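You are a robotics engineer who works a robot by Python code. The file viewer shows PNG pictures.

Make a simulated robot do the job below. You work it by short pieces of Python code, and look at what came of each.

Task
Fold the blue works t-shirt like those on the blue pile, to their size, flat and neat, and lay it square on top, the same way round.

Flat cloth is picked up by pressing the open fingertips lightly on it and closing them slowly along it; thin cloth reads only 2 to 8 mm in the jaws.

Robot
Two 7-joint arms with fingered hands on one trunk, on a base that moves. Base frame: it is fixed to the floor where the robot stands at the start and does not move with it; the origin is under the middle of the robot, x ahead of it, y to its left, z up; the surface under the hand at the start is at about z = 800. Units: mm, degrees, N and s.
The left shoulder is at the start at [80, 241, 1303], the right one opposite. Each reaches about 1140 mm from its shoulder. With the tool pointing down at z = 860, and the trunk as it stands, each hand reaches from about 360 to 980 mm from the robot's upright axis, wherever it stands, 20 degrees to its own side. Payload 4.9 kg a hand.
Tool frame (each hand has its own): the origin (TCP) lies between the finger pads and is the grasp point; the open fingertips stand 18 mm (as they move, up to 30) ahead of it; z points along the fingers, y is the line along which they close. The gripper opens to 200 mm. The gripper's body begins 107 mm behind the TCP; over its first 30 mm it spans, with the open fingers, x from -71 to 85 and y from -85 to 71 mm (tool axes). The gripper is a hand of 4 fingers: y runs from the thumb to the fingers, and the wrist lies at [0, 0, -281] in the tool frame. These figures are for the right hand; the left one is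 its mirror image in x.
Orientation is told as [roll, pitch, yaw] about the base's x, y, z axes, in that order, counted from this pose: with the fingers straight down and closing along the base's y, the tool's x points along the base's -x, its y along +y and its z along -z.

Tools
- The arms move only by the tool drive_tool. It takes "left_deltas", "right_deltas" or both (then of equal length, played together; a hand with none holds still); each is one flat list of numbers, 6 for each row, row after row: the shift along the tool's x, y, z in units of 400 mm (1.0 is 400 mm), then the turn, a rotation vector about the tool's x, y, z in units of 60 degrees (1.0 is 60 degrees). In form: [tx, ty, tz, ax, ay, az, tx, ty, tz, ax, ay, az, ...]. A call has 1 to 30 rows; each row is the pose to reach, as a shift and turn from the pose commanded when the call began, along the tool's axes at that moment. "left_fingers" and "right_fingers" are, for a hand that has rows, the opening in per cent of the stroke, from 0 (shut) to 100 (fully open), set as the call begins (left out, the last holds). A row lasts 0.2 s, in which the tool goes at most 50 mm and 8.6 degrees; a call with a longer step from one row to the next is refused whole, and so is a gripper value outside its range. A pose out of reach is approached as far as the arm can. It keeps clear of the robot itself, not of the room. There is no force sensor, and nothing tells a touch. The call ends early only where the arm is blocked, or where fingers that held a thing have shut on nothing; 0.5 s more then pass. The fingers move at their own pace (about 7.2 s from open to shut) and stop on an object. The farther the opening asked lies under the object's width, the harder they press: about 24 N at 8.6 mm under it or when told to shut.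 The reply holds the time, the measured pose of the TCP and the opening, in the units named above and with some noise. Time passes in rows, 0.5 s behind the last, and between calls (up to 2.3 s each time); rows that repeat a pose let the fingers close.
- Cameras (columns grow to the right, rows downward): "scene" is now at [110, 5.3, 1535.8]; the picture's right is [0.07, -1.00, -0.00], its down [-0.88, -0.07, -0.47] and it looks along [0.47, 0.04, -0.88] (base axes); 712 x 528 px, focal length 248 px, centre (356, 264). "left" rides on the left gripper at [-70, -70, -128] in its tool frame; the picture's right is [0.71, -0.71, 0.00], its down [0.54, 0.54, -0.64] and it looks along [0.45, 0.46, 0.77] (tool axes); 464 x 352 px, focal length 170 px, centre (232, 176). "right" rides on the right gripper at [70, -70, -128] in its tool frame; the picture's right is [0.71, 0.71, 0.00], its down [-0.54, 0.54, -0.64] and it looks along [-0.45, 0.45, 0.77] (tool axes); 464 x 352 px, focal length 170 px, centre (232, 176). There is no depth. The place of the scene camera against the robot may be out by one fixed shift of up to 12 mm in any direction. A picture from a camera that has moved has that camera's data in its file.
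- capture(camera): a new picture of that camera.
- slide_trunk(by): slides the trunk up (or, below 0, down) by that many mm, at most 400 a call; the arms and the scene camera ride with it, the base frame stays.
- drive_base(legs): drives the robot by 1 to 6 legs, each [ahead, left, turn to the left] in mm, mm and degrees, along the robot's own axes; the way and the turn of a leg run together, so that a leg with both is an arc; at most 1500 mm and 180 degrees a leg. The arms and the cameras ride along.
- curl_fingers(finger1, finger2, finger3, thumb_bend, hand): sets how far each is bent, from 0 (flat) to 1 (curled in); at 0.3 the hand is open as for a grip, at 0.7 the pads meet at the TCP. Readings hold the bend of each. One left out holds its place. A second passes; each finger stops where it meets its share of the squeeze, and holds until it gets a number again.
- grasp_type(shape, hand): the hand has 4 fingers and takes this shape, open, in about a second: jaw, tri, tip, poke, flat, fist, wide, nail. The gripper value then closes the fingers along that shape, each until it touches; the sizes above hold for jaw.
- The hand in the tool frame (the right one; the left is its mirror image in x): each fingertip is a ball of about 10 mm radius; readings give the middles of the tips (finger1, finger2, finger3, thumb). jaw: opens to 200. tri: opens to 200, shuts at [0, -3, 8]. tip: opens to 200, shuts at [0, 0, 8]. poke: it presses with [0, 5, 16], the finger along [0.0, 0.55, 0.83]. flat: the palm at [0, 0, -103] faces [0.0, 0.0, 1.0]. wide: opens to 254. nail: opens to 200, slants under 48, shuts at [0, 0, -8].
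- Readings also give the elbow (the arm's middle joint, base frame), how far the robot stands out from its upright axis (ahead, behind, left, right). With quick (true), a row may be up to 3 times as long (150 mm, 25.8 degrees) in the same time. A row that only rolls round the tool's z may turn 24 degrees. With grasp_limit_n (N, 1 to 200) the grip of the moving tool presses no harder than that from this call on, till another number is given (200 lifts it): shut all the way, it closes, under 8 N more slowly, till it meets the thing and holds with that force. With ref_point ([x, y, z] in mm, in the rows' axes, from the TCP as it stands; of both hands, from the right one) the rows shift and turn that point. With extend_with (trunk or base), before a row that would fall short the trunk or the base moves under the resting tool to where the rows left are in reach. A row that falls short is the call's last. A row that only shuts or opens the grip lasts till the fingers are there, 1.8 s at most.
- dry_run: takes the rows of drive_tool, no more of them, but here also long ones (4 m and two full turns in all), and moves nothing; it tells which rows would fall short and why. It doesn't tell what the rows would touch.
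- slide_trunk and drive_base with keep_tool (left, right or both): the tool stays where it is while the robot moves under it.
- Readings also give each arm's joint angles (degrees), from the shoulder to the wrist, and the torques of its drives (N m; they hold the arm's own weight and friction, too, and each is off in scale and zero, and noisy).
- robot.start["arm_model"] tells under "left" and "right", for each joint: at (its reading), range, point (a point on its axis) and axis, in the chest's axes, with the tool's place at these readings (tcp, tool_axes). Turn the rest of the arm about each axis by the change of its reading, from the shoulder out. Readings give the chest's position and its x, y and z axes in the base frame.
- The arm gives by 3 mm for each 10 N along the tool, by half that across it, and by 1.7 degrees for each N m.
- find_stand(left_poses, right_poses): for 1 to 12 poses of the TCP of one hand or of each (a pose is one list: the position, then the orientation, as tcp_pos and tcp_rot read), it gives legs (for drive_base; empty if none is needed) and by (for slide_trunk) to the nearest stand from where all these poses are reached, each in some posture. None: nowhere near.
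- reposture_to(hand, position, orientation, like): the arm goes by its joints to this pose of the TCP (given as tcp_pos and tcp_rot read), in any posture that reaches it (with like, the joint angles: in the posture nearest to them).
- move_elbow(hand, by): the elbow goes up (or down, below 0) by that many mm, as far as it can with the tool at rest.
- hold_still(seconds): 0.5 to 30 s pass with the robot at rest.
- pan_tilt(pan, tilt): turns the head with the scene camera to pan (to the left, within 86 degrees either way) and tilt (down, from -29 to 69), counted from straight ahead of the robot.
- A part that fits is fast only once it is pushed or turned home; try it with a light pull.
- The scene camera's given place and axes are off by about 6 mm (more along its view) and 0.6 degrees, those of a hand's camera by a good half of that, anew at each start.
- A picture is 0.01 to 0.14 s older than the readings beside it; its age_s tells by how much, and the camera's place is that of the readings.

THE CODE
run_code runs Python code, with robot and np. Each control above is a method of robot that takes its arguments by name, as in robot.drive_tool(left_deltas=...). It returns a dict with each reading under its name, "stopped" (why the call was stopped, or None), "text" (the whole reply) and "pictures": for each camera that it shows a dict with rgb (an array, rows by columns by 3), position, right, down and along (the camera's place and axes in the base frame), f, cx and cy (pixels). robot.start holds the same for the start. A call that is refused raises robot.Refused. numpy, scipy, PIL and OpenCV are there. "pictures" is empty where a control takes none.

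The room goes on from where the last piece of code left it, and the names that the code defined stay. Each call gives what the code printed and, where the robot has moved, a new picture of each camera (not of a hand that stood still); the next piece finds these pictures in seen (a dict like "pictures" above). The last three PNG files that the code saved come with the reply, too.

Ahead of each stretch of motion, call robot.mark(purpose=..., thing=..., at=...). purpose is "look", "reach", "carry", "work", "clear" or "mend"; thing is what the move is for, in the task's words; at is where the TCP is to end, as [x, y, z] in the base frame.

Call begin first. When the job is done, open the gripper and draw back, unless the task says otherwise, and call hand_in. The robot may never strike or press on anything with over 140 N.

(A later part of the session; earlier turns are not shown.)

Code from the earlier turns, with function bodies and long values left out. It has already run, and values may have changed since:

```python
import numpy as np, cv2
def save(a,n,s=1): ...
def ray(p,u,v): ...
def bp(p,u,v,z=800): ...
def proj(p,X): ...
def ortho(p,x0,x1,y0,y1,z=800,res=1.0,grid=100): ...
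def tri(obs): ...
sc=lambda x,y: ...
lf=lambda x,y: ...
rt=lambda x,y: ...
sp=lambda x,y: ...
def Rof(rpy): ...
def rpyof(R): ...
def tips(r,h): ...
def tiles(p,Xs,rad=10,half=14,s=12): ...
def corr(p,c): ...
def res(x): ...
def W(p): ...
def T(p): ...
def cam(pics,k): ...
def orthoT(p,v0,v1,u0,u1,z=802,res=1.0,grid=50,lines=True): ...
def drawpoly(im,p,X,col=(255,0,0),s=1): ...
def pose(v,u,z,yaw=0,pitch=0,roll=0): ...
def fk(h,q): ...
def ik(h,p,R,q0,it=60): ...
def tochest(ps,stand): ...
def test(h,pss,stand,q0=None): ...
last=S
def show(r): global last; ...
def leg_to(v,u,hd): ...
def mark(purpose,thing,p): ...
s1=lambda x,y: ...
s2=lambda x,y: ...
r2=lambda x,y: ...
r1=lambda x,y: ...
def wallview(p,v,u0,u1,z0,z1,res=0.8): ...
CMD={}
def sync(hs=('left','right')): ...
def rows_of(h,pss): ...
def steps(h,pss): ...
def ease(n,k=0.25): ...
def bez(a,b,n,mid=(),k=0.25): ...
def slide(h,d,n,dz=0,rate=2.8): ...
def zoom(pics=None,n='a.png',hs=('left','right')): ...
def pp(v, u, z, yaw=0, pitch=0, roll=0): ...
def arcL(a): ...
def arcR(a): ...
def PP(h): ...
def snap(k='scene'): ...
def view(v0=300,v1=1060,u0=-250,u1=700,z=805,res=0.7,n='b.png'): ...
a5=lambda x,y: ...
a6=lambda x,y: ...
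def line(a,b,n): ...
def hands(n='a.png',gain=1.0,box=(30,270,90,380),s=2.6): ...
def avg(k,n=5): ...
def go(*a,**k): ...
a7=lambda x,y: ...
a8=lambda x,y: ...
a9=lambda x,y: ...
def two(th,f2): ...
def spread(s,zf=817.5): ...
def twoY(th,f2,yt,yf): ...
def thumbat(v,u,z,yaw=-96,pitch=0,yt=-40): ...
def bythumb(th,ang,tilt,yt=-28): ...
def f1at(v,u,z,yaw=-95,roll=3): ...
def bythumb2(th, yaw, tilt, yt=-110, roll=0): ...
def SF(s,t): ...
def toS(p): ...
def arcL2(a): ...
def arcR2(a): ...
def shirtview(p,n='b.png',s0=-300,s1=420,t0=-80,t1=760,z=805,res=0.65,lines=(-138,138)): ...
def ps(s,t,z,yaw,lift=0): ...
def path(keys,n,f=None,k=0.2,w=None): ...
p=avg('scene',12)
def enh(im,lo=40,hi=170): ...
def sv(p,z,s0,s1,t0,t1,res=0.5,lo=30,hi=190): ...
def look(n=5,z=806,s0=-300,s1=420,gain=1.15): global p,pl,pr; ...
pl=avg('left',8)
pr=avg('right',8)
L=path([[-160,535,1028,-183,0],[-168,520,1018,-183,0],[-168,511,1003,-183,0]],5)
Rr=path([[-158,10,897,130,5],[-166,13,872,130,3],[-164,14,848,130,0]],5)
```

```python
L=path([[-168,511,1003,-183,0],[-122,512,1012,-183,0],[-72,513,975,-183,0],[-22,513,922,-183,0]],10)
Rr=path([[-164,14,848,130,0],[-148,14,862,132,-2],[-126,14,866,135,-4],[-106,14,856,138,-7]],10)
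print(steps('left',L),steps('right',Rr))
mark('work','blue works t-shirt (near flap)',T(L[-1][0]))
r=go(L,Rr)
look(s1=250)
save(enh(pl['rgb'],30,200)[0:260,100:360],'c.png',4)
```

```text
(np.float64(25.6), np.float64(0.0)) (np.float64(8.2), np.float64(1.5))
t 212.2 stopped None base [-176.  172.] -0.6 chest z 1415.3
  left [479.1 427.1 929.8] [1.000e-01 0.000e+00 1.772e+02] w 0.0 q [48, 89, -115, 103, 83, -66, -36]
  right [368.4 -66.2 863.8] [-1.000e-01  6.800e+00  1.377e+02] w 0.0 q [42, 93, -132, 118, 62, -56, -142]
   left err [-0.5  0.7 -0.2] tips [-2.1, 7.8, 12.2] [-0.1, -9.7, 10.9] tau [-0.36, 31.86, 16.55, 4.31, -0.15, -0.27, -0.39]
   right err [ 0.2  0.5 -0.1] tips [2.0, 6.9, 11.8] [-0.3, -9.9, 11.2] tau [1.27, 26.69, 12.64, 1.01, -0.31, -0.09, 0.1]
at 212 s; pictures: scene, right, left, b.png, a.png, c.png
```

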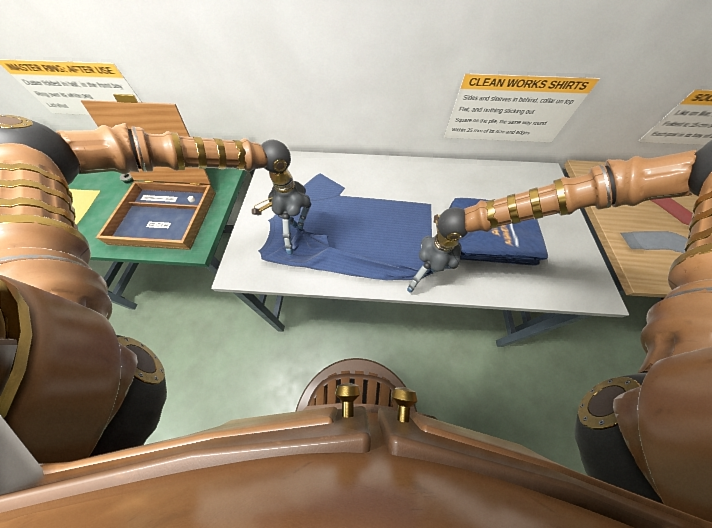

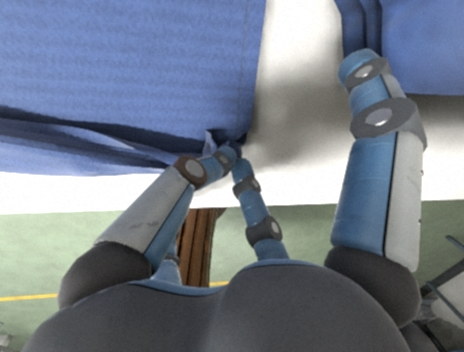

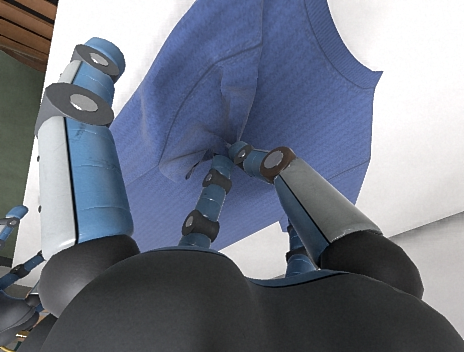

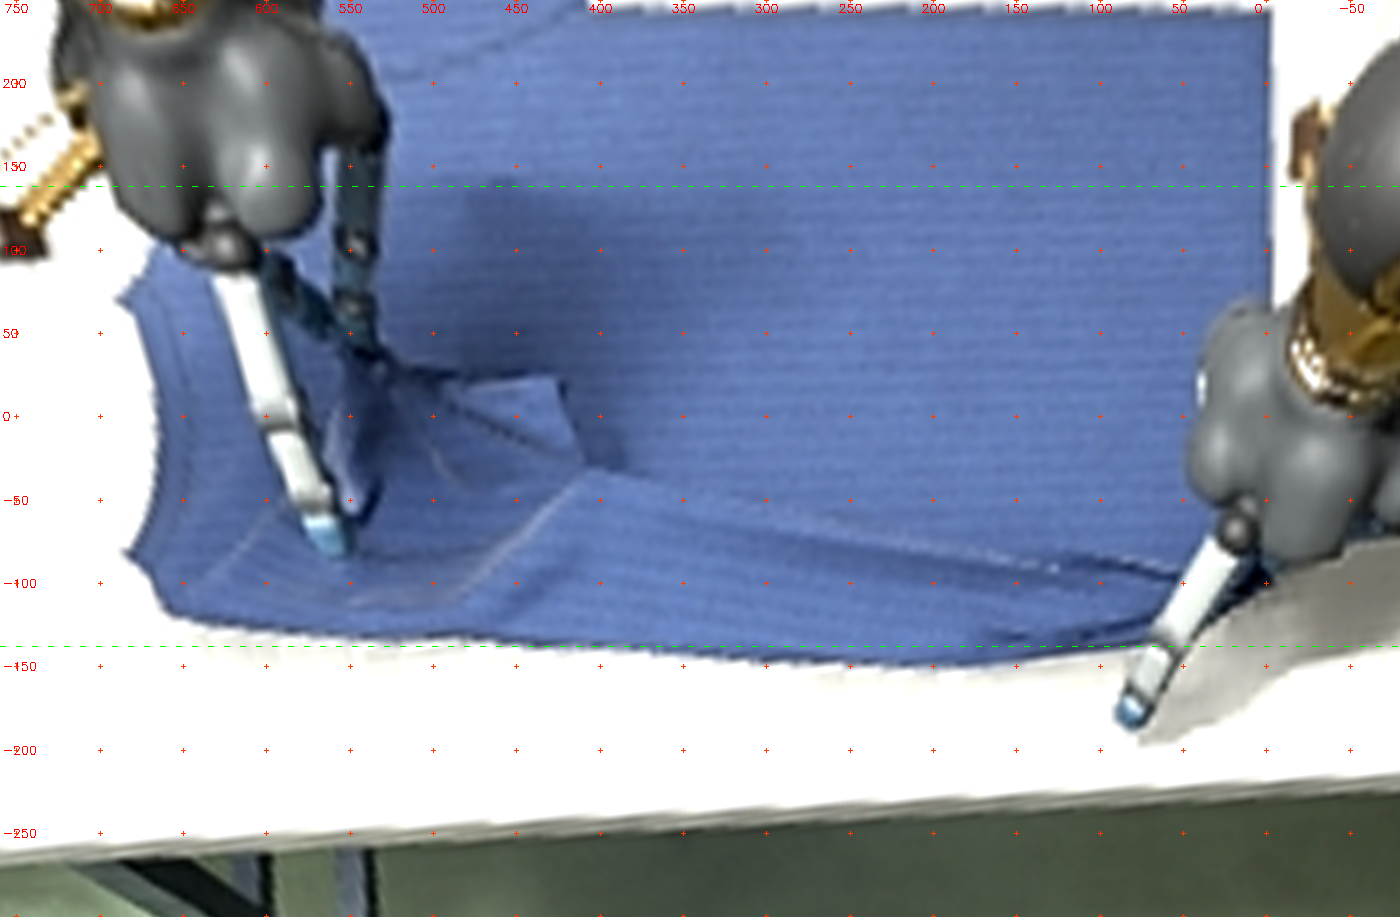

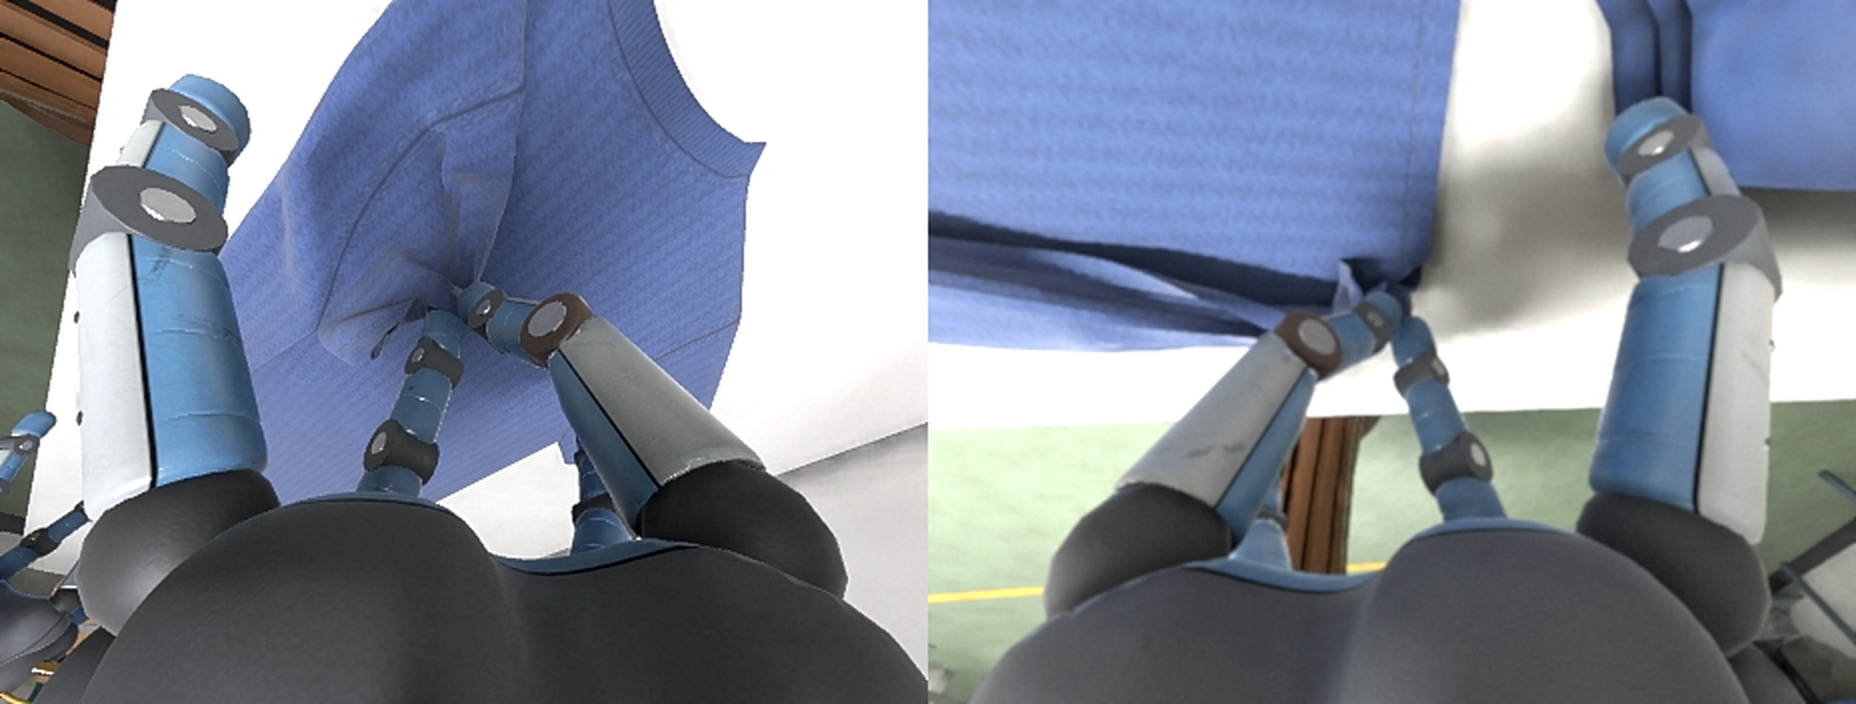

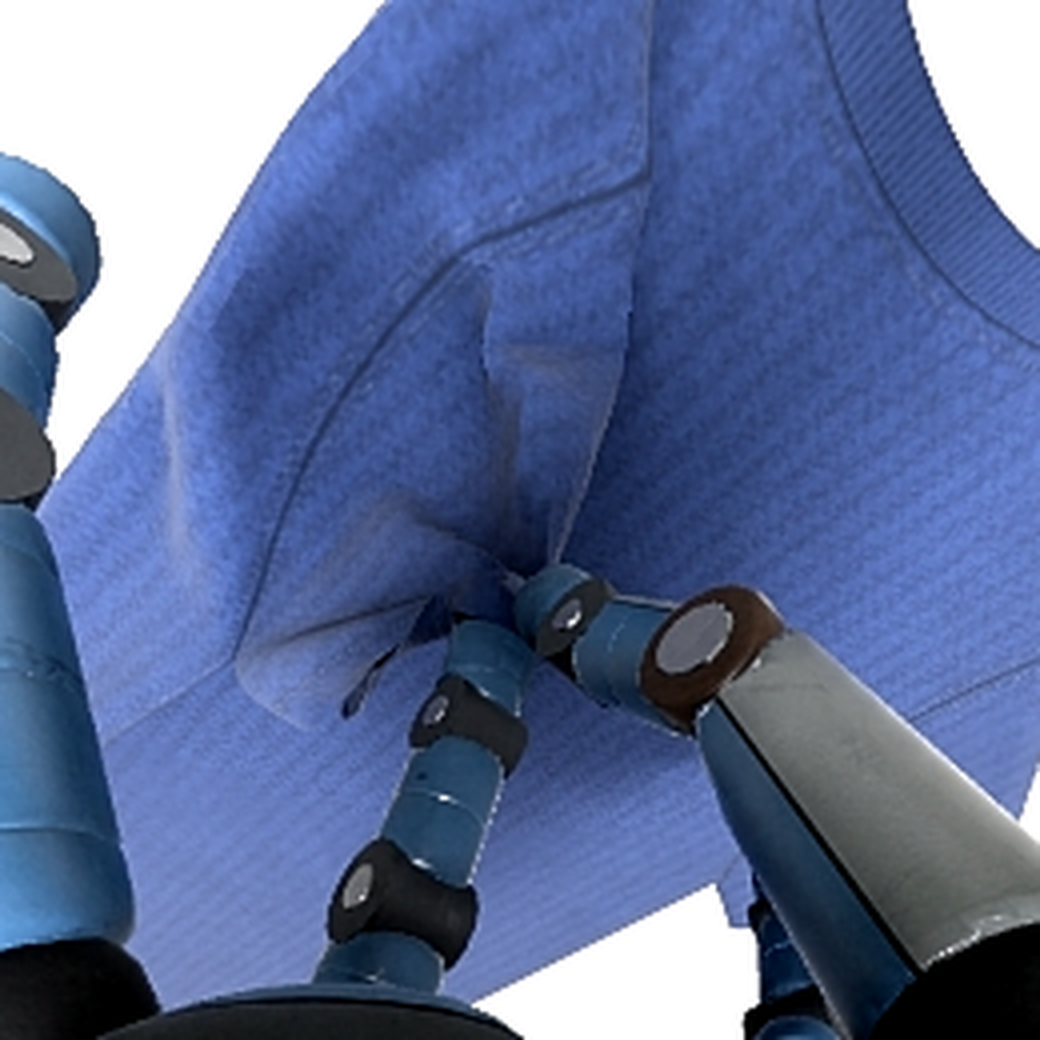

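```python
L=path([[-22,513,922,-183,0],[20,517,876,-183,0],[52,519,834,-183,0]],8)
Rr=path([[-106,14,856,138,-7],[-92,13,847,138,-9],[-80,12,837,138,-10]],8)
print(steps('left',L),steps('right',Rr))
mark('work','blue works t-shirt (near flap)',T(L[-1][0]))
r=go(L,Rr)
look(s1=250)
save(enh(pl['rgb'],30,200)[0:260,0:360],'c.png',4)
```

```text
(np.float64(19.0), np.float64(0.0)) (np.float64(4.9), np.float64(0.7))
t 214.5 stopped None base [-176.  172.] -0.6 chest z 1416.6
  left [553.  428.8 842.4] [1.000e-01 0.000e+00 1.772e+02] w 0.0 q [40, 80, -117, 82, 83, -62, -47]
  right [394.2 -69.2 844.7] [1.00e-01 9.70e+00 1.38e+02] w 0.0 q [40, 91, -133, 114, 60, -56, -141]
   left err [-0.7  0.4  0.4] tips [-2.1, 7.8, 12.2] [-0.1, -9.7, 10.9] tau [-0.99, 33.77, 15.79, 3.58, -0.36, -0.19, -0.39]
   right err [ 0.4  0.6 -0.2] tips [2.0, 6.9, 11.8] [-0.3, -9.9, 11.2] tau [0.99, 26.6, 11.72, 1.2, -0.36, -0.12, 0.08]
at 214 s; pictures: scene, right, left, b.png, a.png, c.png
```

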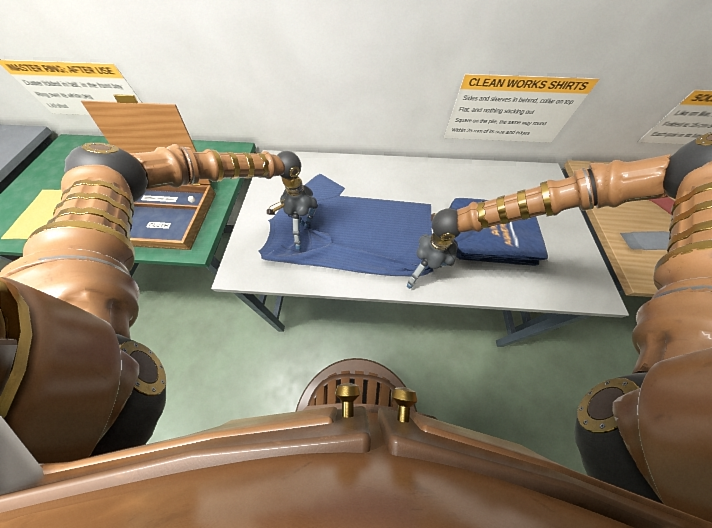

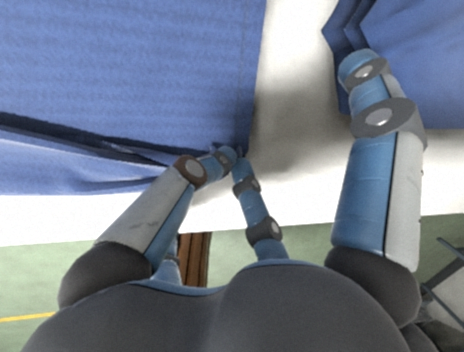

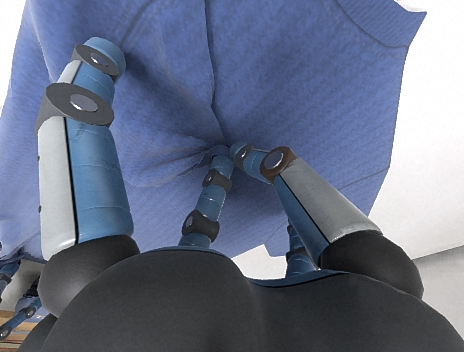

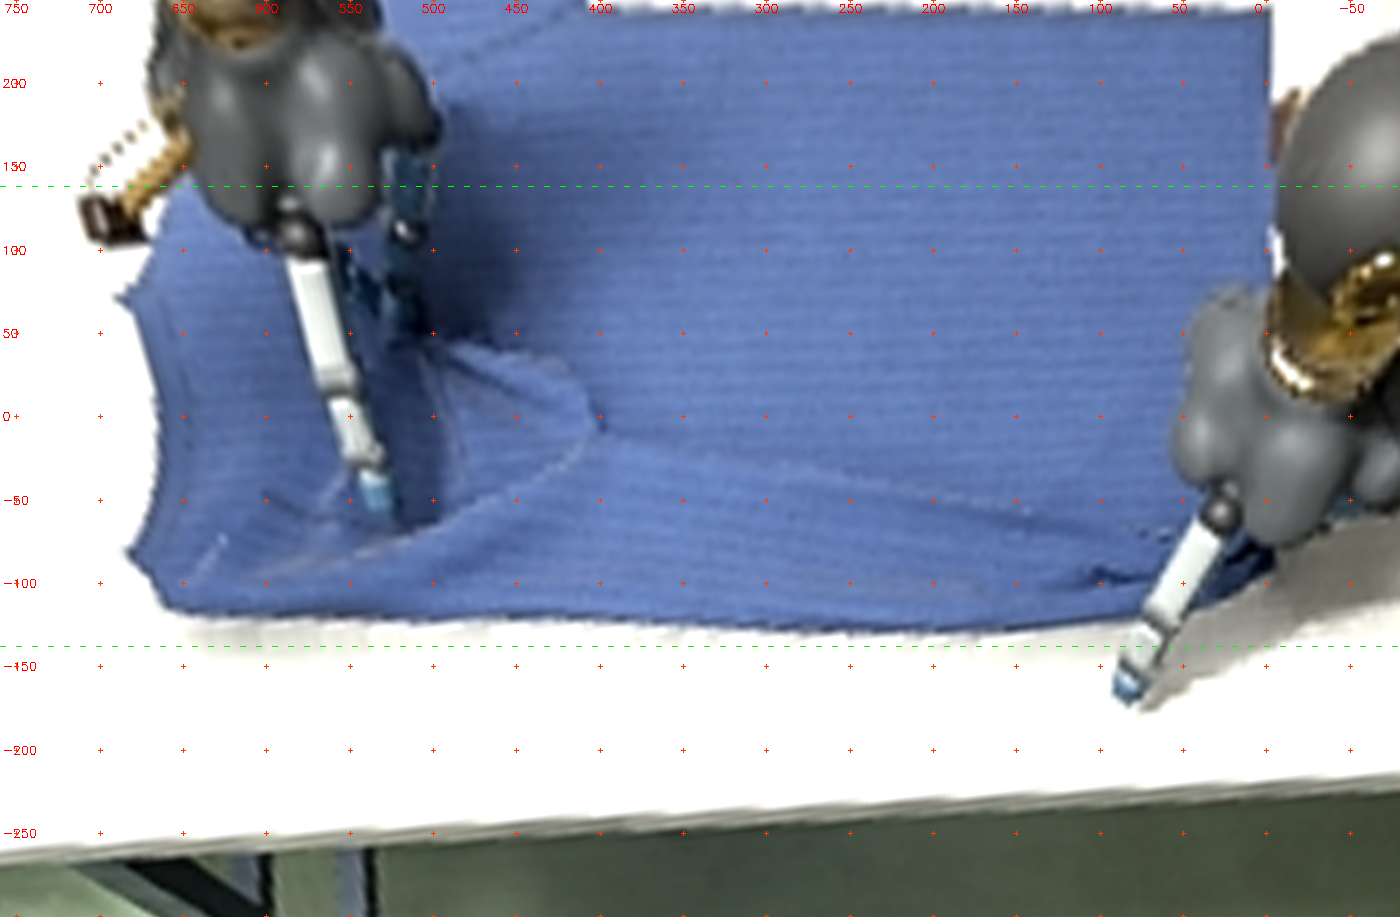

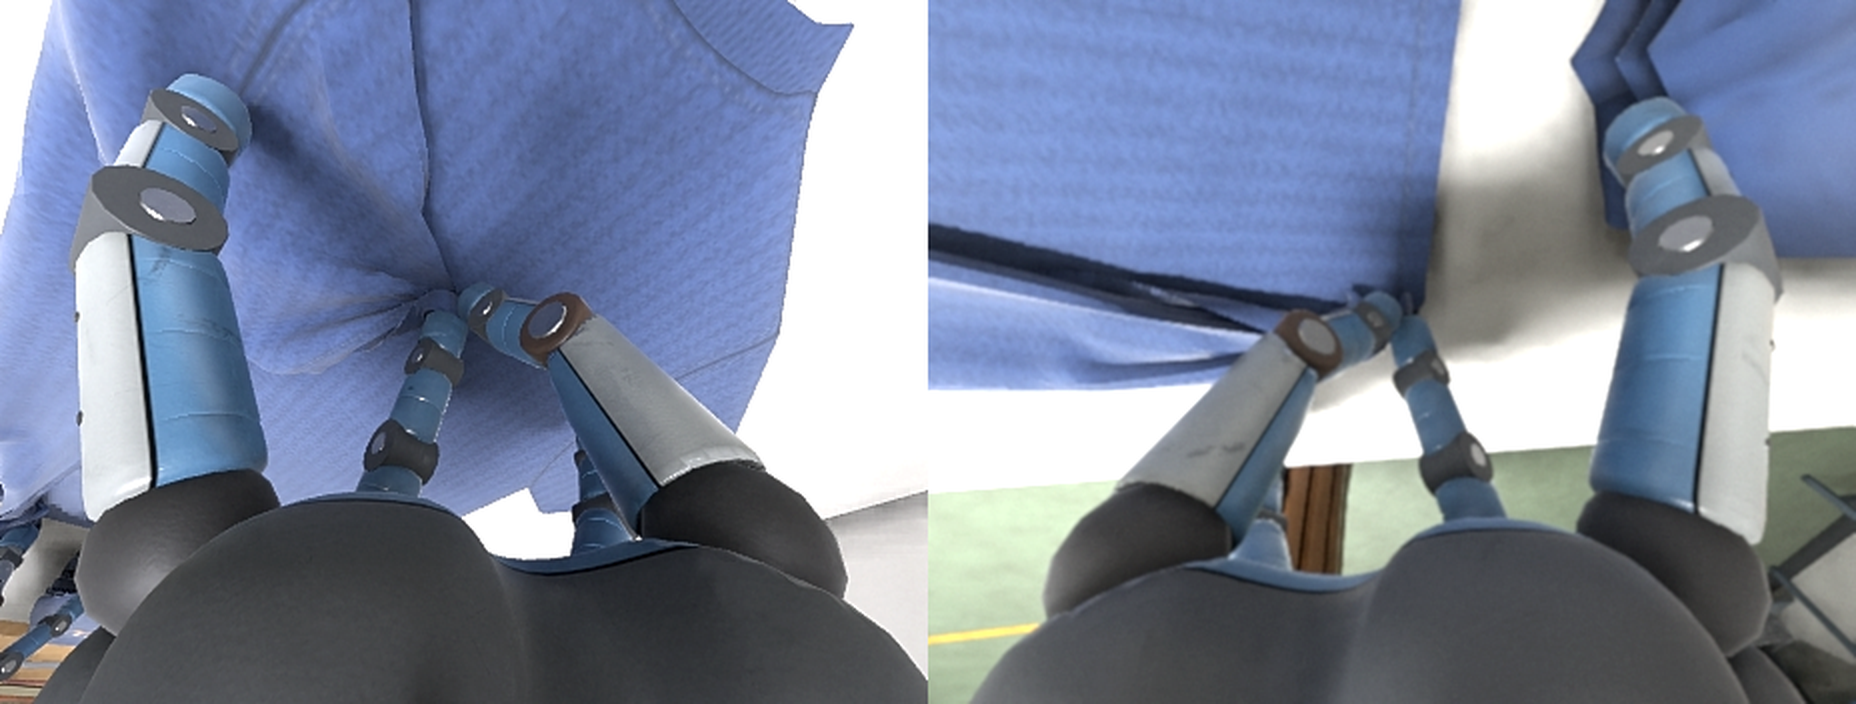

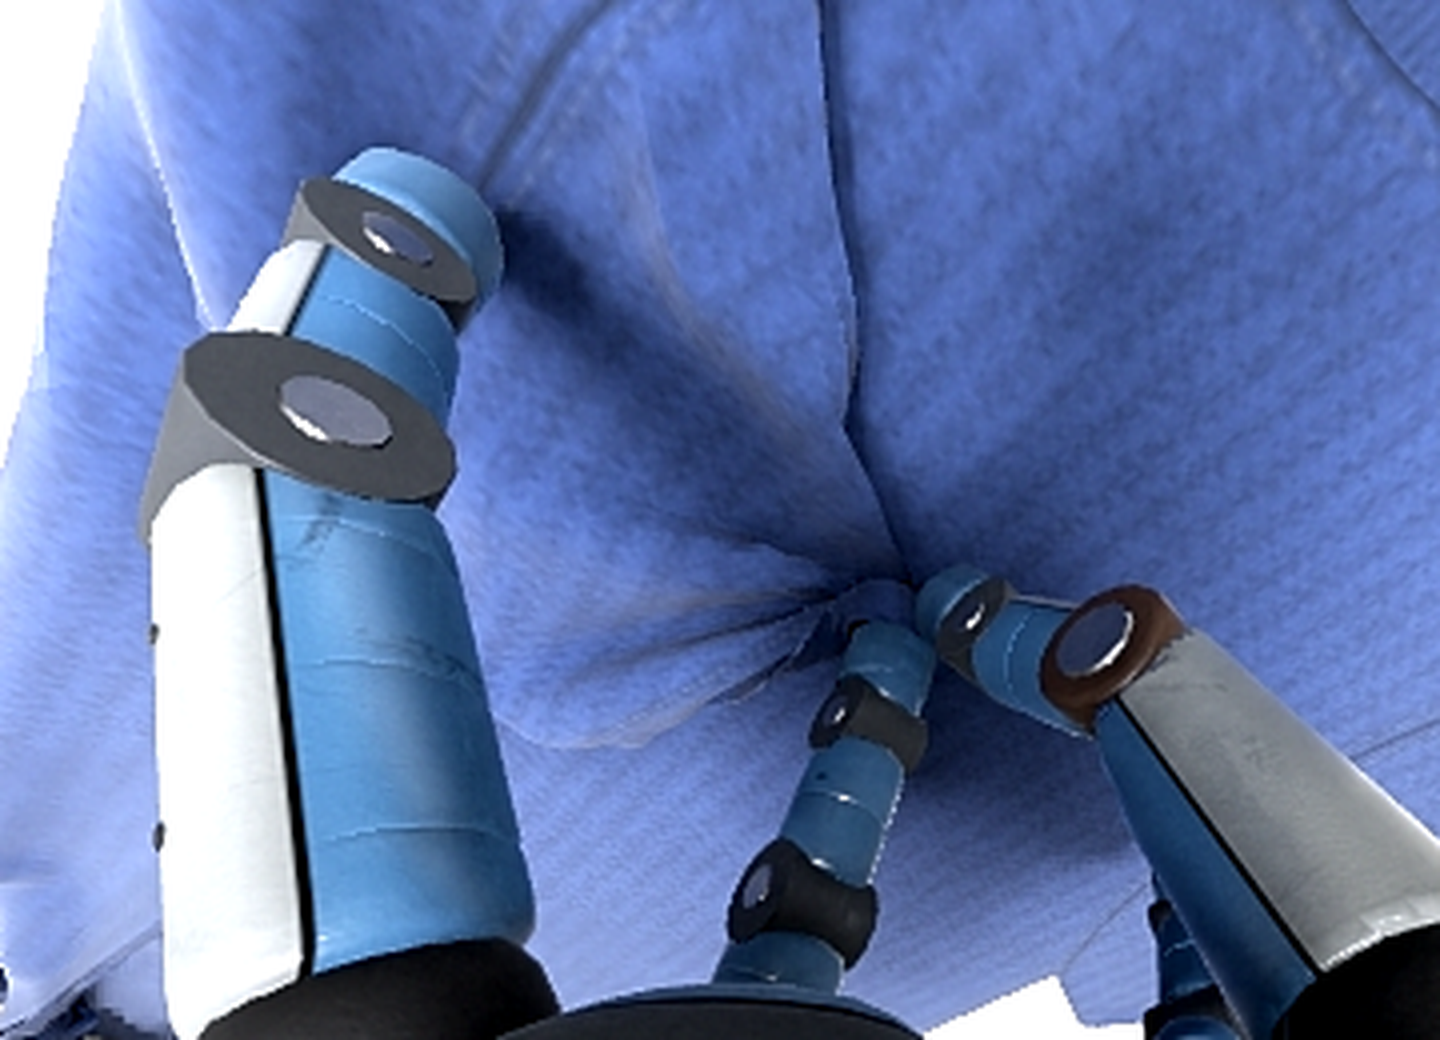

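```python
mark('clear','blue works t-shirt (near flap)',list(SF(110,520))+[930])
r=go([CMD['left']]*4,[CMD['right']]*4,lf=38,rf=38)
L=path([[52,519,834,-183,0],[66,519,868,-180,0],[110,520,930,-160,0]],7)
Rr=path([[-80,12,837,138,-10],[-70,11,875,138,-7],[-30,10,950,125,0]],7)
print(steps('left',L),steps('right',Rr))
r=go(L,Rr)
look(s1=420)
save(enh(pl['rgb'],30,200)[0:260,60:420],'c.png',4)
```

```text
t 216.2 stopped None base [-176.  172.] -0.6 chest z 1416.6
  left [553.3 428.8 842. ] [1.000e-01 1.000e-01 1.772e+02] w 38.0 q [40, 80, -117, 82, 83, -62, -47]
  right [394.3 -69.4 844.7] [1.00e-01 9.70e+00 1.38e+02] w 39.3 q [40, 91, -133, 114, 60, -56, -141]
   left err [-0.4  0.4 -0. ] tips [0.2, 29.1, 7.9] [-0.2, -29.3, 7.4] tau [-0.94, 33.53, 14.94, 4.24, -0.04, -0.35, -0.35]
   right err [ 0.6  0.4 -0.2] tips [0.3, 29.2, 7.7] [-0.3, -29.1, 7.7] tau [0.76, 27.46, 12.68, 0.94, -0.25, -0.06, 0.03]
(np.float64(28.9), np.float64(8.4)) (np.float64(32.7), np.float64(6.4))
t 218.2 stopped None base [-176.  172.] -0.6 chest z 1415.7
  left [611.3 426.  938.1] [ 2.0e-01  1.0e-01 -1.6e+02] w 38.0 q [37, 86, -110, 77, 90, -69, -29]
  right [444.9 -75.4 958.1] [-1.00e-01 -1.00e-01  1.25e+02] w 39.3 q [45, 100, -122, 110, 88, -57, -153]
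   left err [-0.4 -0.4  0.1] tips [0.2, 29.1, 7.9] [-0.2, -29.3, 7.4] tau [-0.61, 36.27, 16.4, 2.71, -0.12, -0.2, -0.39]
   right err [0.3 0.  0.1] tips [0.3, 29.2, 7.7] [-0.3, -29.1, 7.7] tau [0.57, 28.33, 14.56, -2.39, -0.13, 0.09, 0.04]
at 218 s; pictures: scene, right, left, b.png, a.png, c.png
```

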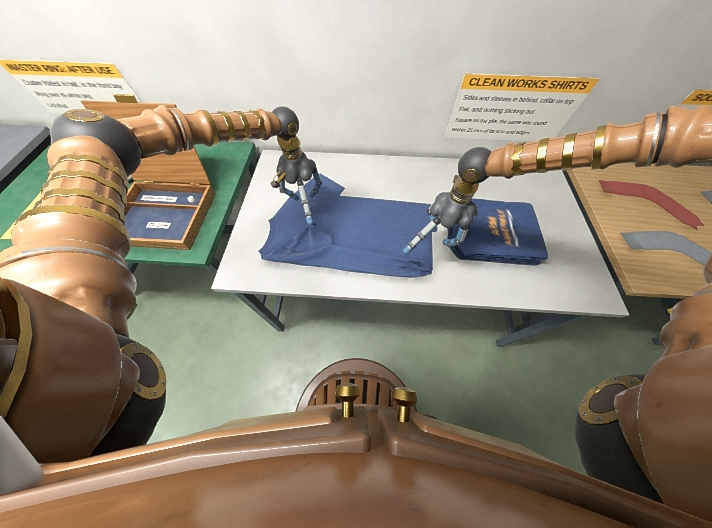

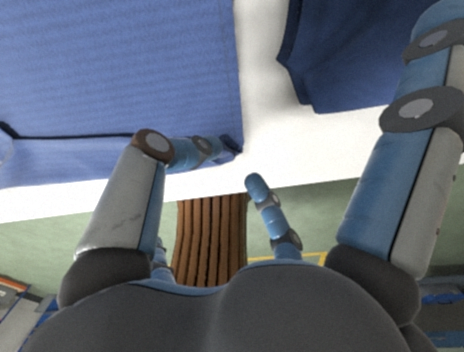

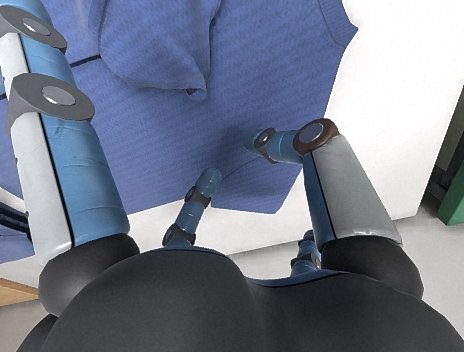

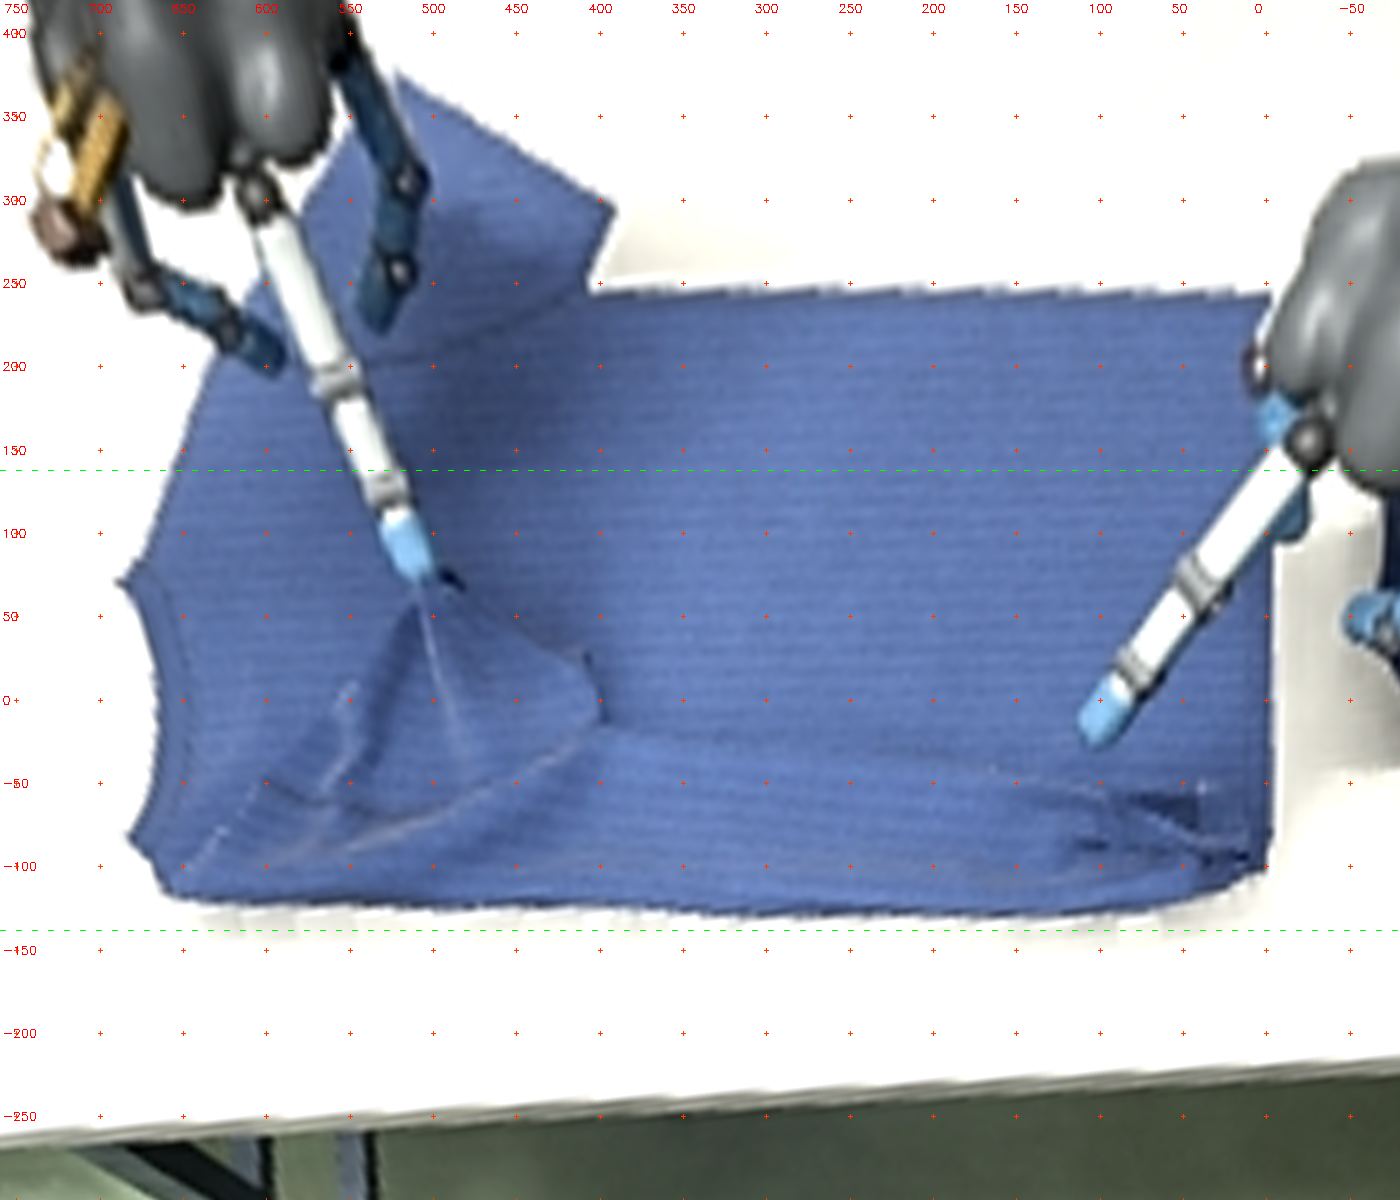

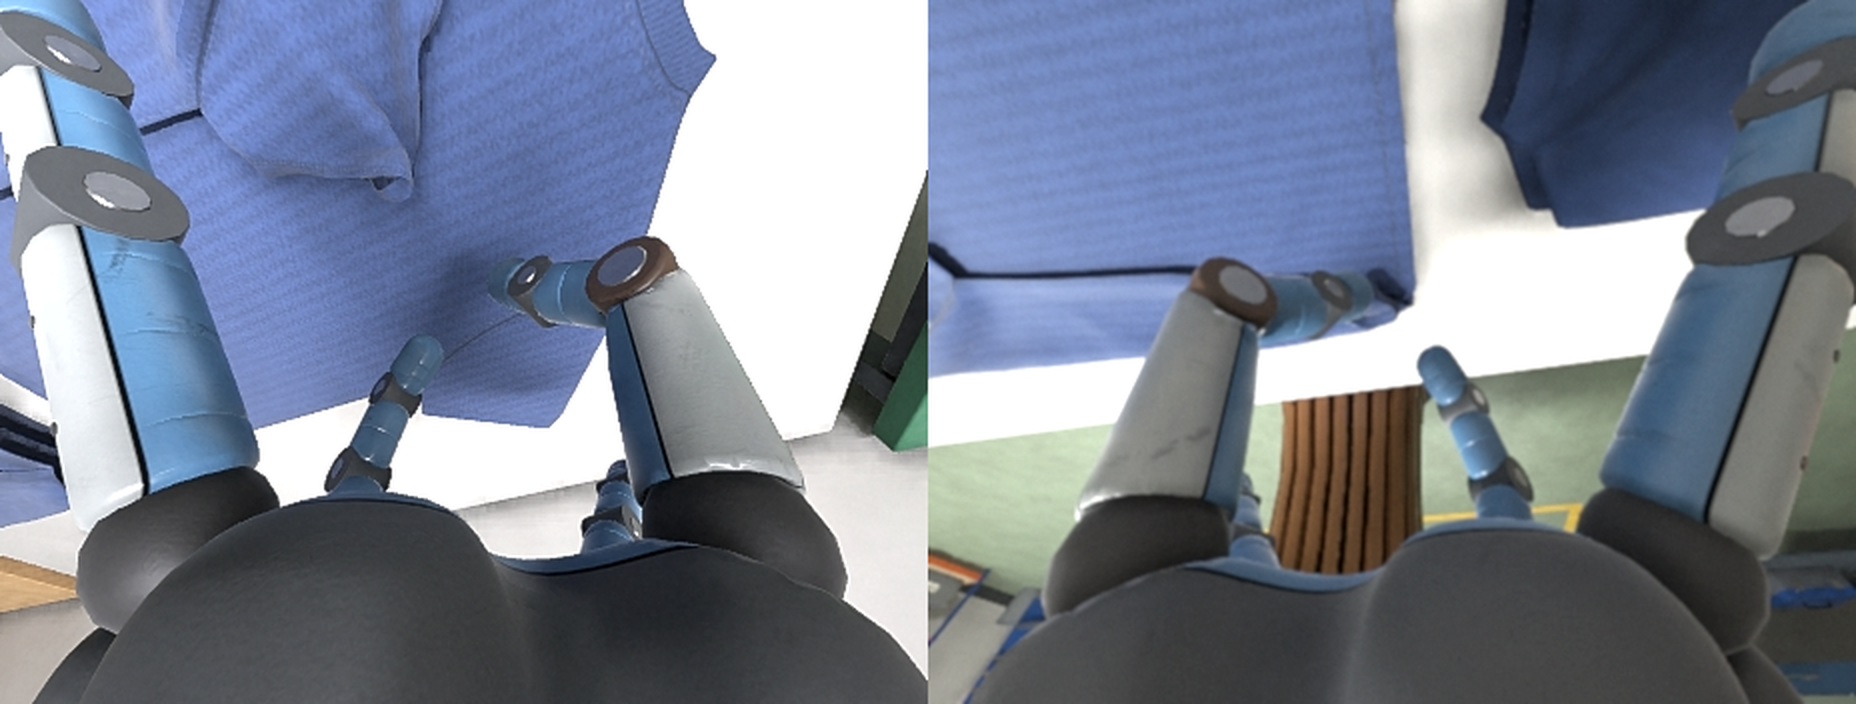

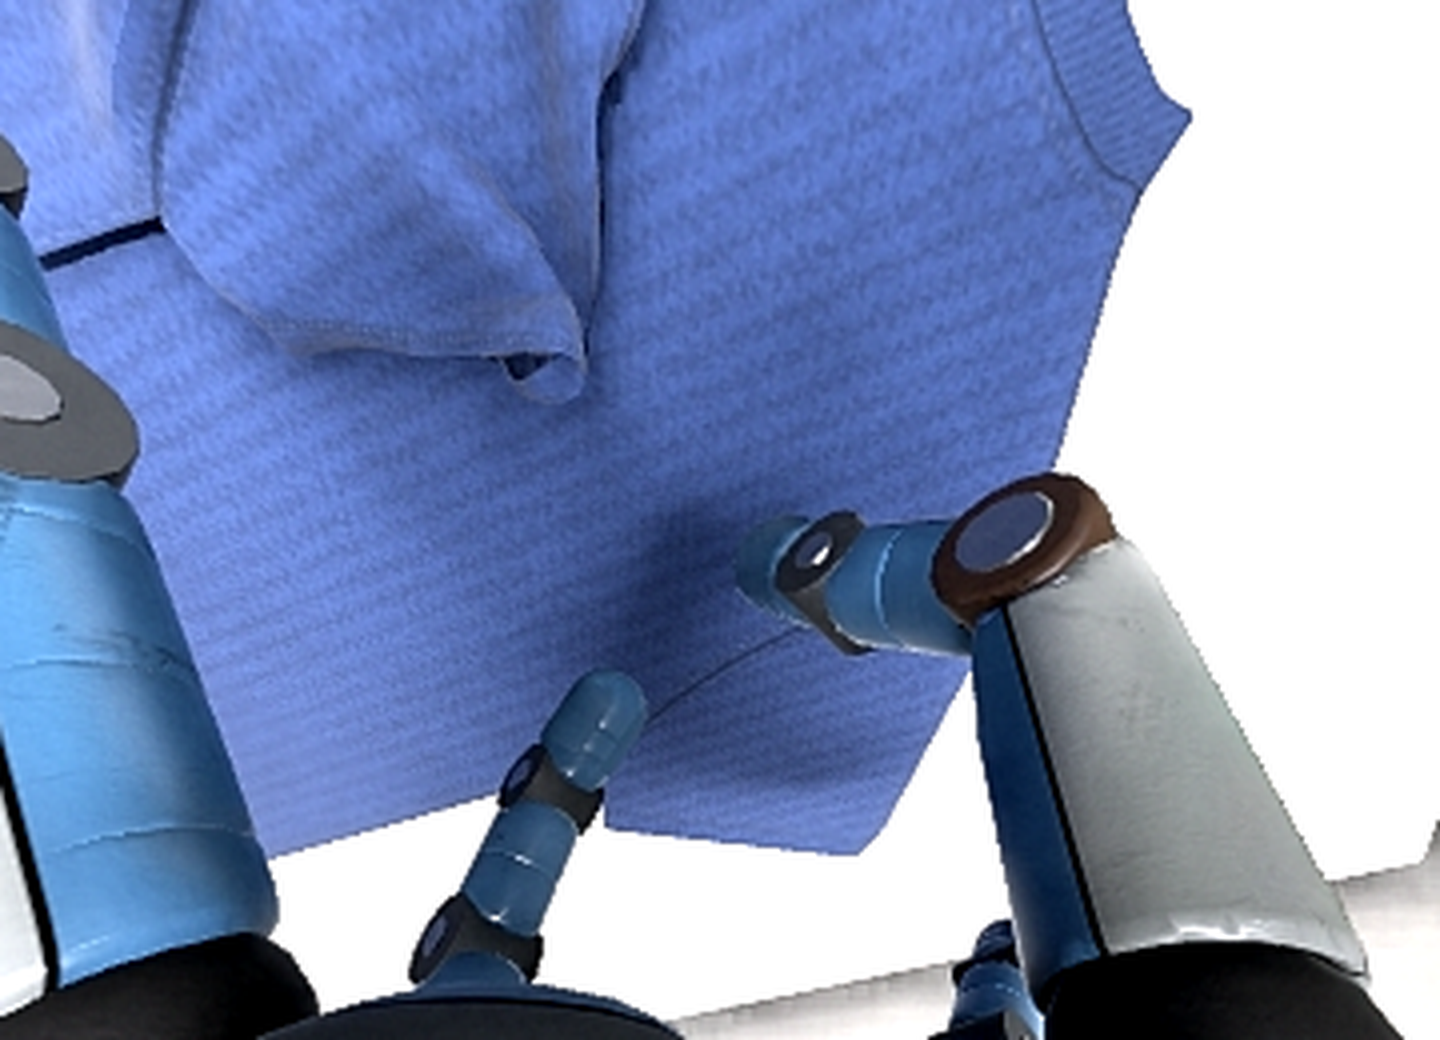

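```python
Lk=[[355,516,813,-165,0],[240,515,922,-165,0],[150,514,990,-165,0],[20,514,875,-165,0],[-30,516,845,-165,0]]
Rk=[[231,11,813,138,0],[190,12,855,138,0],[147,13,885,138,-4],[88,12,845,138,-10]]
for st in [(10,172,0,40),(10,172,0,114),(10,215,0,40)]:
    print(st)
    test('left',[ps(*k) for k in Lk],st,last['left_joint angles'])
    test('right',[ps(*k) for k in Rk],st,last['right_joint angles'])
print(last['stands out'],last['head pan, tilt'])
```

```text
(10, 172, 0, 40)
l [856. 409. 821.] [  25.   80. -109.   54.   93.  -69.  -45.] 0.0 0.0 elbow [486. 394. -92.]
l [741. 414. 930.] [  41.   91. -109.   91.   92.  -71.  -26.] 0.0 0.0 elbow [435. 508.   0.]
l [651. 418. 998.] [  50.   98. -106.  109.   93.  -73.  -18.] 0.0 0.0 elbow [388. 557.  57.]
l [521. 425. 883.] [  56.   93. -119.  126.   75.  -65.   -3.] 0.0 0.0 elbow [353. 593.   3.]
l [472. 430. 853.] [  59.   91. -124.  131.   67.  -64.    2.] 0.0 0.0 elbow [336. 605. -17.]
r [705. -88. 821.] [  34.  102. -136.   93.   98.  -43. -171.] 33.6 6.2 elbow [ 457. -466.   64.]
r [664. -85. 863.] [  43.   97. -123.  102.   90.  -56. -171.] 0.6 0.2 elbow [ 424. -520.   31.]
r [621. -82. 893.] [  45.  102. -124.  113.   84.  -56. -160.] 0.0 0.0 elbow [ 413. -527.   72.]
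r [561. -79. 853.] [  43.  101. -131.  123.   66.  -56. -141.] 0.0 0.0 elbow [ 421. -520.   57.]
(10, 172, 0, 114)
l [856. 409. 821.] [  21.   73. -110.   44.   92.  -65.  -50.] 0.0 0.0 elbow [ 484.  358. -140.]
l [741. 414. 930.] [  40.   86. -113.   87.   88.  -67.  -27.] 0.1 0.0 elbow [441. 497. -43.]
l [651. 418. 998.] [  49.   93. -111.  107.   87.  -69.  -17.] 0.0 0.0 elbow [399. 551.  14.]
l [521. 425. 883.] [  54.   87. -125.  120.   68.  -62.   -2.] 0.0 0.0 elbow [362. 582. -45.]
l [472. 430. 853.] [  57.   85. -130.  124.   60.  -61.    2.] 0.0 0.0 elbow [343. 594. -67.]
r [705. -88. 821.] [  40.   85. -125.   87.   81.  -54. -171.] 36.6 6.3 elbow [ 437. -499.  -59.]
r [664. -85. 863.] [  39.   92. -130.   96.   87.  -51. -171.] 0.1 0.0 elbow [ 440. -501.  -10.]
r [621. -82. 893.] [  40.   97. -131.  108.   79.  -50. -157.] 0.1 0.0 elbow [ 434. -507.   33.]
r [561. -79. 853.] [  39.   95. -137.  117.   59.  -53. -137.] 0.0 0.0 elbow [ 440. -500.    8.]
(10, 215, 0, 40)
l [856. 409. 821.] [  22.   79. -109.   54.   93.  -69.  -42.] 0.0 0.0 elbow [494. 369. -93.]
l [741. 414. 930.] [  38.   91. -109.   90.   91.  -71.  -23.] 0.0 0.0 elbow [452. 483.  -2.]
l [651. 418. 998.] [  46.   98. -105.  109.   93.  -73.  -13.] 0.0 0.0 elbow [412. 532.  54.]
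l [521. 425. 883.] [  51.   92. -118.  125.   75.  -66.    2.] 0.0 0.0 elbow [385. 565.  -1.]
l [472. 430. 853.] [  53.   90. -124.  131.   67.  -65.    8.] 0.0 0.0 elbow [373. 576. -22.]
r [705. -88. 821.] [  36.  105. -140.   95.   98.  -39. -171.] 50.0 9.5 elbow [ 445. -477.   90.]
r [664. -85. 863.] [  42.  107. -134.  103.   96.  -44. -171.] 27.1 5.4 elbow [ 420. -508.  104.]
r [621. -82. 893.] [  41.  111. -135.  113.   91.  -43. -164.] 0.0 0.0 elbow [ 414. -502.  135.]
r [561. -79. 853.] [  39.  110. -142.  123.   67.  -43. -138.] 0.0 0.0 elbow [ 427. -490.  123.]
[940.0, 300.0, 570.0, 620.0] [4.3, 61.7]
at 218 s; pictures: none, as the robot has not moved
```

```python
Rk=[[-30,10,950,125,0],[60,10,950,40,0],[231,11,880,-42,0],[231,11,813,-42,0],[190,12,855,-42,0],[147,13,885,-42,4],[88,12,845,-42,10]]
for st in [(25,215,0,114),(25,215,0,50)]:
    print(st)
    ql=test('left',[ps(*k) for k in Lk],st,last['left_joint angles'])
    qr=test('right',[ps(*k) for k in Rk],st,last['right_joint angles'])
    print('hem fold: left near, right far')
    test('left',[ps(*k) for k in [[-60,300,900,-150,0],[-100,15,815,-132,0],[-100,341,1100,-132,0],[-100,650,850,-132,0]]],st,ql)
    test('right',[ps(*k) for k in [[130,15,815,-42,0],[130,341,1100,-42,0],[130,650,850,-42,0]]],st,qr)
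    print('hem fold: left far, right near')
    test('left',[ps(*k) for k in [[100,300,900,-190,0],[130,15,815,-222,0],[130,341,1100,-222,0],[130,650,850,-222,0]]],st,ql)
    test('right',[ps(*k) for k in [[-100,15,815,48,0],[-100,341,1100,48,0],[-100,650,850,48,0]]],st,qr)
```

```text
(25, 215, 0, 114)
l [856. 409. 821.] [  21.   74. -111.   49.   91.  -64.  -43.] 0.2 0.0 elbow [ 487.  354. -136.]
l [741. 414. 930.] [  37.   86. -113.   89.   86.  -67.  -21.] 0.0 0.0 elbow [452. 480. -43.]
l [651. 418. 998.] [  45.   93. -111.  109.   86.  -69.  -11.] 0.0 0.0 elbow [416. 531.  13.]
l [521. 425. 883.] [  50.   86. -125.  122.   66.  -63.    5.] 0.0 0.0 elbow [389. 557. -51.]
l [472. 430. 853.] [  52.   84. -131.  126.   58.  -63.   10.] 0.0 0.0 elbow [373. 567. -75.]
r [445. -75. 958.] [  59.  104. -131.  138.   67.  -53. -134.] 0.3 0.0 elbow [ 328. -602.   83.]
r [534. -80. 958.] [  61.   94. -119.  125.   75.  -64.  -64.] 0.0 0.0 elbow [ 320. -616.    9.]
r [705. -88. 888.] [  51.   80. -112.   93.   78.  -69.   -1.] 0.1 0.0 elbow [ 382. -554.  -94.]
r [705. -88. 821.] [  49.   75. -115.   87.   75.  -65.   -3.] 0.0 0.0 elbow [ 384. -537. -133.]
r [664. -85. 863.] [  53.   78. -115.   98.   74.  -68.    3.] 0.0 0.0 elbow [ 364. -567. -105.]
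r [621. -82. 893.] [  57.   82. -117.  110.   68.  -69.   13.] 0.0 0.0 elbow [ 346. -588.  -81.]
r [561. -79. 853.] [  59.   80. -125.  119.   52.  -70.   25.] 0.0 0.0 elbow [ 331. -595. -103.]
hem fold: left near, right far
l [430. 216. 908.] [  28.   71. -114.  126.   61.  -83.   44.] 0.0 0.0 elbow [ 462.  404. -156.]
l [375. -67. 823.] [-13.  57. -97.  90.  57. -84.  65.] 0.1 0.0 elbow [ 428.  119. -247.]
l [ 392.  259. 1108.] [  32.   73.  -88.  143.   81. -105.   68.] 0.0 0.0 elbow [ 458.  434. -130.]
l [409. 567. 858.] [  86.   74. -128.  132.   52.  -75.   14.] 0.0 0.0 elbow [ 134.  661. -147.]
r [605. -79. 823.] [  56.   78. -123.  105.   68.  -63.   10.] 0.0 0.0 elbow [ 348. -578. -112.]
r [ 622.  247. 1108.] [ 22.  90. -94. 106.  89. -87.  35.] 0.3 0.0 elbow [ 503. -373.   -3.]
r [639. 555. 858.] [-27.  72. -97.  40.  83. -72.  21.] 0.1 0.0 elbow [ 432.  -11. -144.]
hem fold: left far, right near
l [590. 207. 908.] [  21.   84. -115.  105.   77.  -68.  -13.] 0.0 0.0 elbow [500. 368. -62.]
l [605. -79. 823.] [ -19.   73. -108.   57.   85.  -66.  -53.] 0.0 0.0 elbow [ 463.   67. -141.]
l [ 622.  247. 1108.] [  29.   99. -101.  111.   95.  -76.  -52.] 0.0 0.0 elbow [481. 420.  66.]
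l [639. 555. 858.] [  55.   85. -123.  101.   77.  -59.  -81.] 0.0 0.0 elbow [355. 586. -60.]
r [375. -67. 823.] [  58.   87. -146.  134.   43.  -56.  -46.] 0.0 0.0 elbow [ 329. -606.  -55.]
r [ 392.  259. 1108.] [ 18.  92. -96. 135.  87. -85. -21.] 0.0 0.0 elbow [ 512. -341.   12.]
r [409. 567. 858.] [ -24.   73. -105.   78.   76.  -72.  -32.] 0.1 0.0 elbow [ 446.  -34. -142.]
(25, 215, 0, 50)
l [856. 409. 821.] [  24.   79. -110.   58.   91.  -68.  -40.] 0.0 0.0 elbow [490. 382. -96.]
l [741. 414. 930.] [  39.   91. -110.   93.   90.  -71.  -21.] 0.0 0.0 elbow [448. 490.  -5.]
l [651. 418. 998.] [  47.   98. -106.  112.   92.  -72.  -11.] 0.0 0.0 elbow [408. 537.  50.]
l [521. 425. 883.] [  51.   91. -120.  127.   72.  -66.    4.] 0.0 0.0 elbow [383. 567.  -7.]
l [472. 430. 853.] [  53.   89. -125.  132.   64.  -65.   10.] 0.0 0.0 elbow [370. 577. -30.]
r [445. -75. 958.] [  62.  110. -123.  142.   77.  -54. -137.] 0.0 0.0 elbow [ 304. -602.  137.]
r [534. -80. 958.] [  61.  104. -117.  129.   85.  -61.  -64.] 0.0 0.0 elbow [ 320. -606.   91.]
r [705. -88. 888.] [  49.   92. -117.   97.   89.  -63.    0.] 0.3 0.0 elbow [ 398. -552.    1.]
r [705. -88. 821.] [  47.   87. -120.   93.   85.  -60.    0.] 0.0 0.0 elbow [ 406. -541.  -42.]
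r [664. -85. 863.] [  51.   92. -120.  103.   85.  -61.    5.] 0.0 0.0 elbow [ 386. -564.   -6.]
r [621. -82. 893.] [  53.   96. -120.  115.   79.  -61.   16.] 0.0 0.0 elbow [ 370. -577.   30.]
r [561. -79. 853.] [  53.   94. -127.  124.   61.  -62.   32.] 0.0 0.0 elbow [ 369. -579.   12.]
hem fold: left near, right far
l [430. 216. 908.] [  27.   79. -110.  130.   69.  -83.   47.] 0.0 0.0 elbow [482. 401. -96.]
l [375. -67. 823.] [-13.  66. -99.  96.  65. -84.  70.] 0.0 0.0 elbow [ 461.  111. -187.]
l [ 392.  259. 1108.] [  31.   83.  -81.  143.   94. -100.   70.] 0.0 0.0 elbow [477. 435. -42.]
l [409. 567. 858.] [  88.   76. -121.  138.   58.  -81.   14.] 0.0 0.0 elbow [ 124.  669. -128.]
r [605. -79. 823.] [  51.   92. -127.  110.   78.  -55.   14.] 0.0 0.0 elbow [ 381. -569.   -6.]
r [ 622.  247. 1108.] [  22.  106. -100.  106.  104.  -77.   33.] 0.1 0.0 elbow [ 489. -361.  122.]
r [639. 555. 858.] [ -25.   82. -110.   49.   97.  -70.   26.] 0.0 0.0 elbow [458. -22. -77.]
hem fold: left far, right near
l [590. 207. 908.] [  23.   89. -111.  109.   82.  -70.  -12.] 0.0 0.0 elbow [501. 377. -21.]
l [605. -79. 823.] [ -16.   78. -107.   64.   87.  -69.  -50.] 0.0 0.0 elbow [ 482.   83. -102.]
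l [ 622.  247. 1108.] [ 30. 103. -96. 111. 100. -80. -53.] 0.2 0.0 elbow [472. 424.  97.]
l [639. 555. 858.] [  58.   88. -117.  106.   80.  -65.  -81.] 0.0 0.0 elbow [340. 601. -34.]
r [375. -67. 823.] [  52.   99. -146.  140.   46.  -50.  -38.] 0.0 0.0 elbow [ 365. -581.   38.]
r [ 392.  259. 1108.] [ 18. 114. -97. 135. 103. -68. -25.] 0.0 0.0 elbow [ 475. -327.  183.]
r [409. 567. 858.] [ -26.   88. -117.   83.   92.  -63.  -29.] 0.1 0.0 elbow [458. -10. -29.]
at 218 s; pictures: none, as the robot has not moved
```

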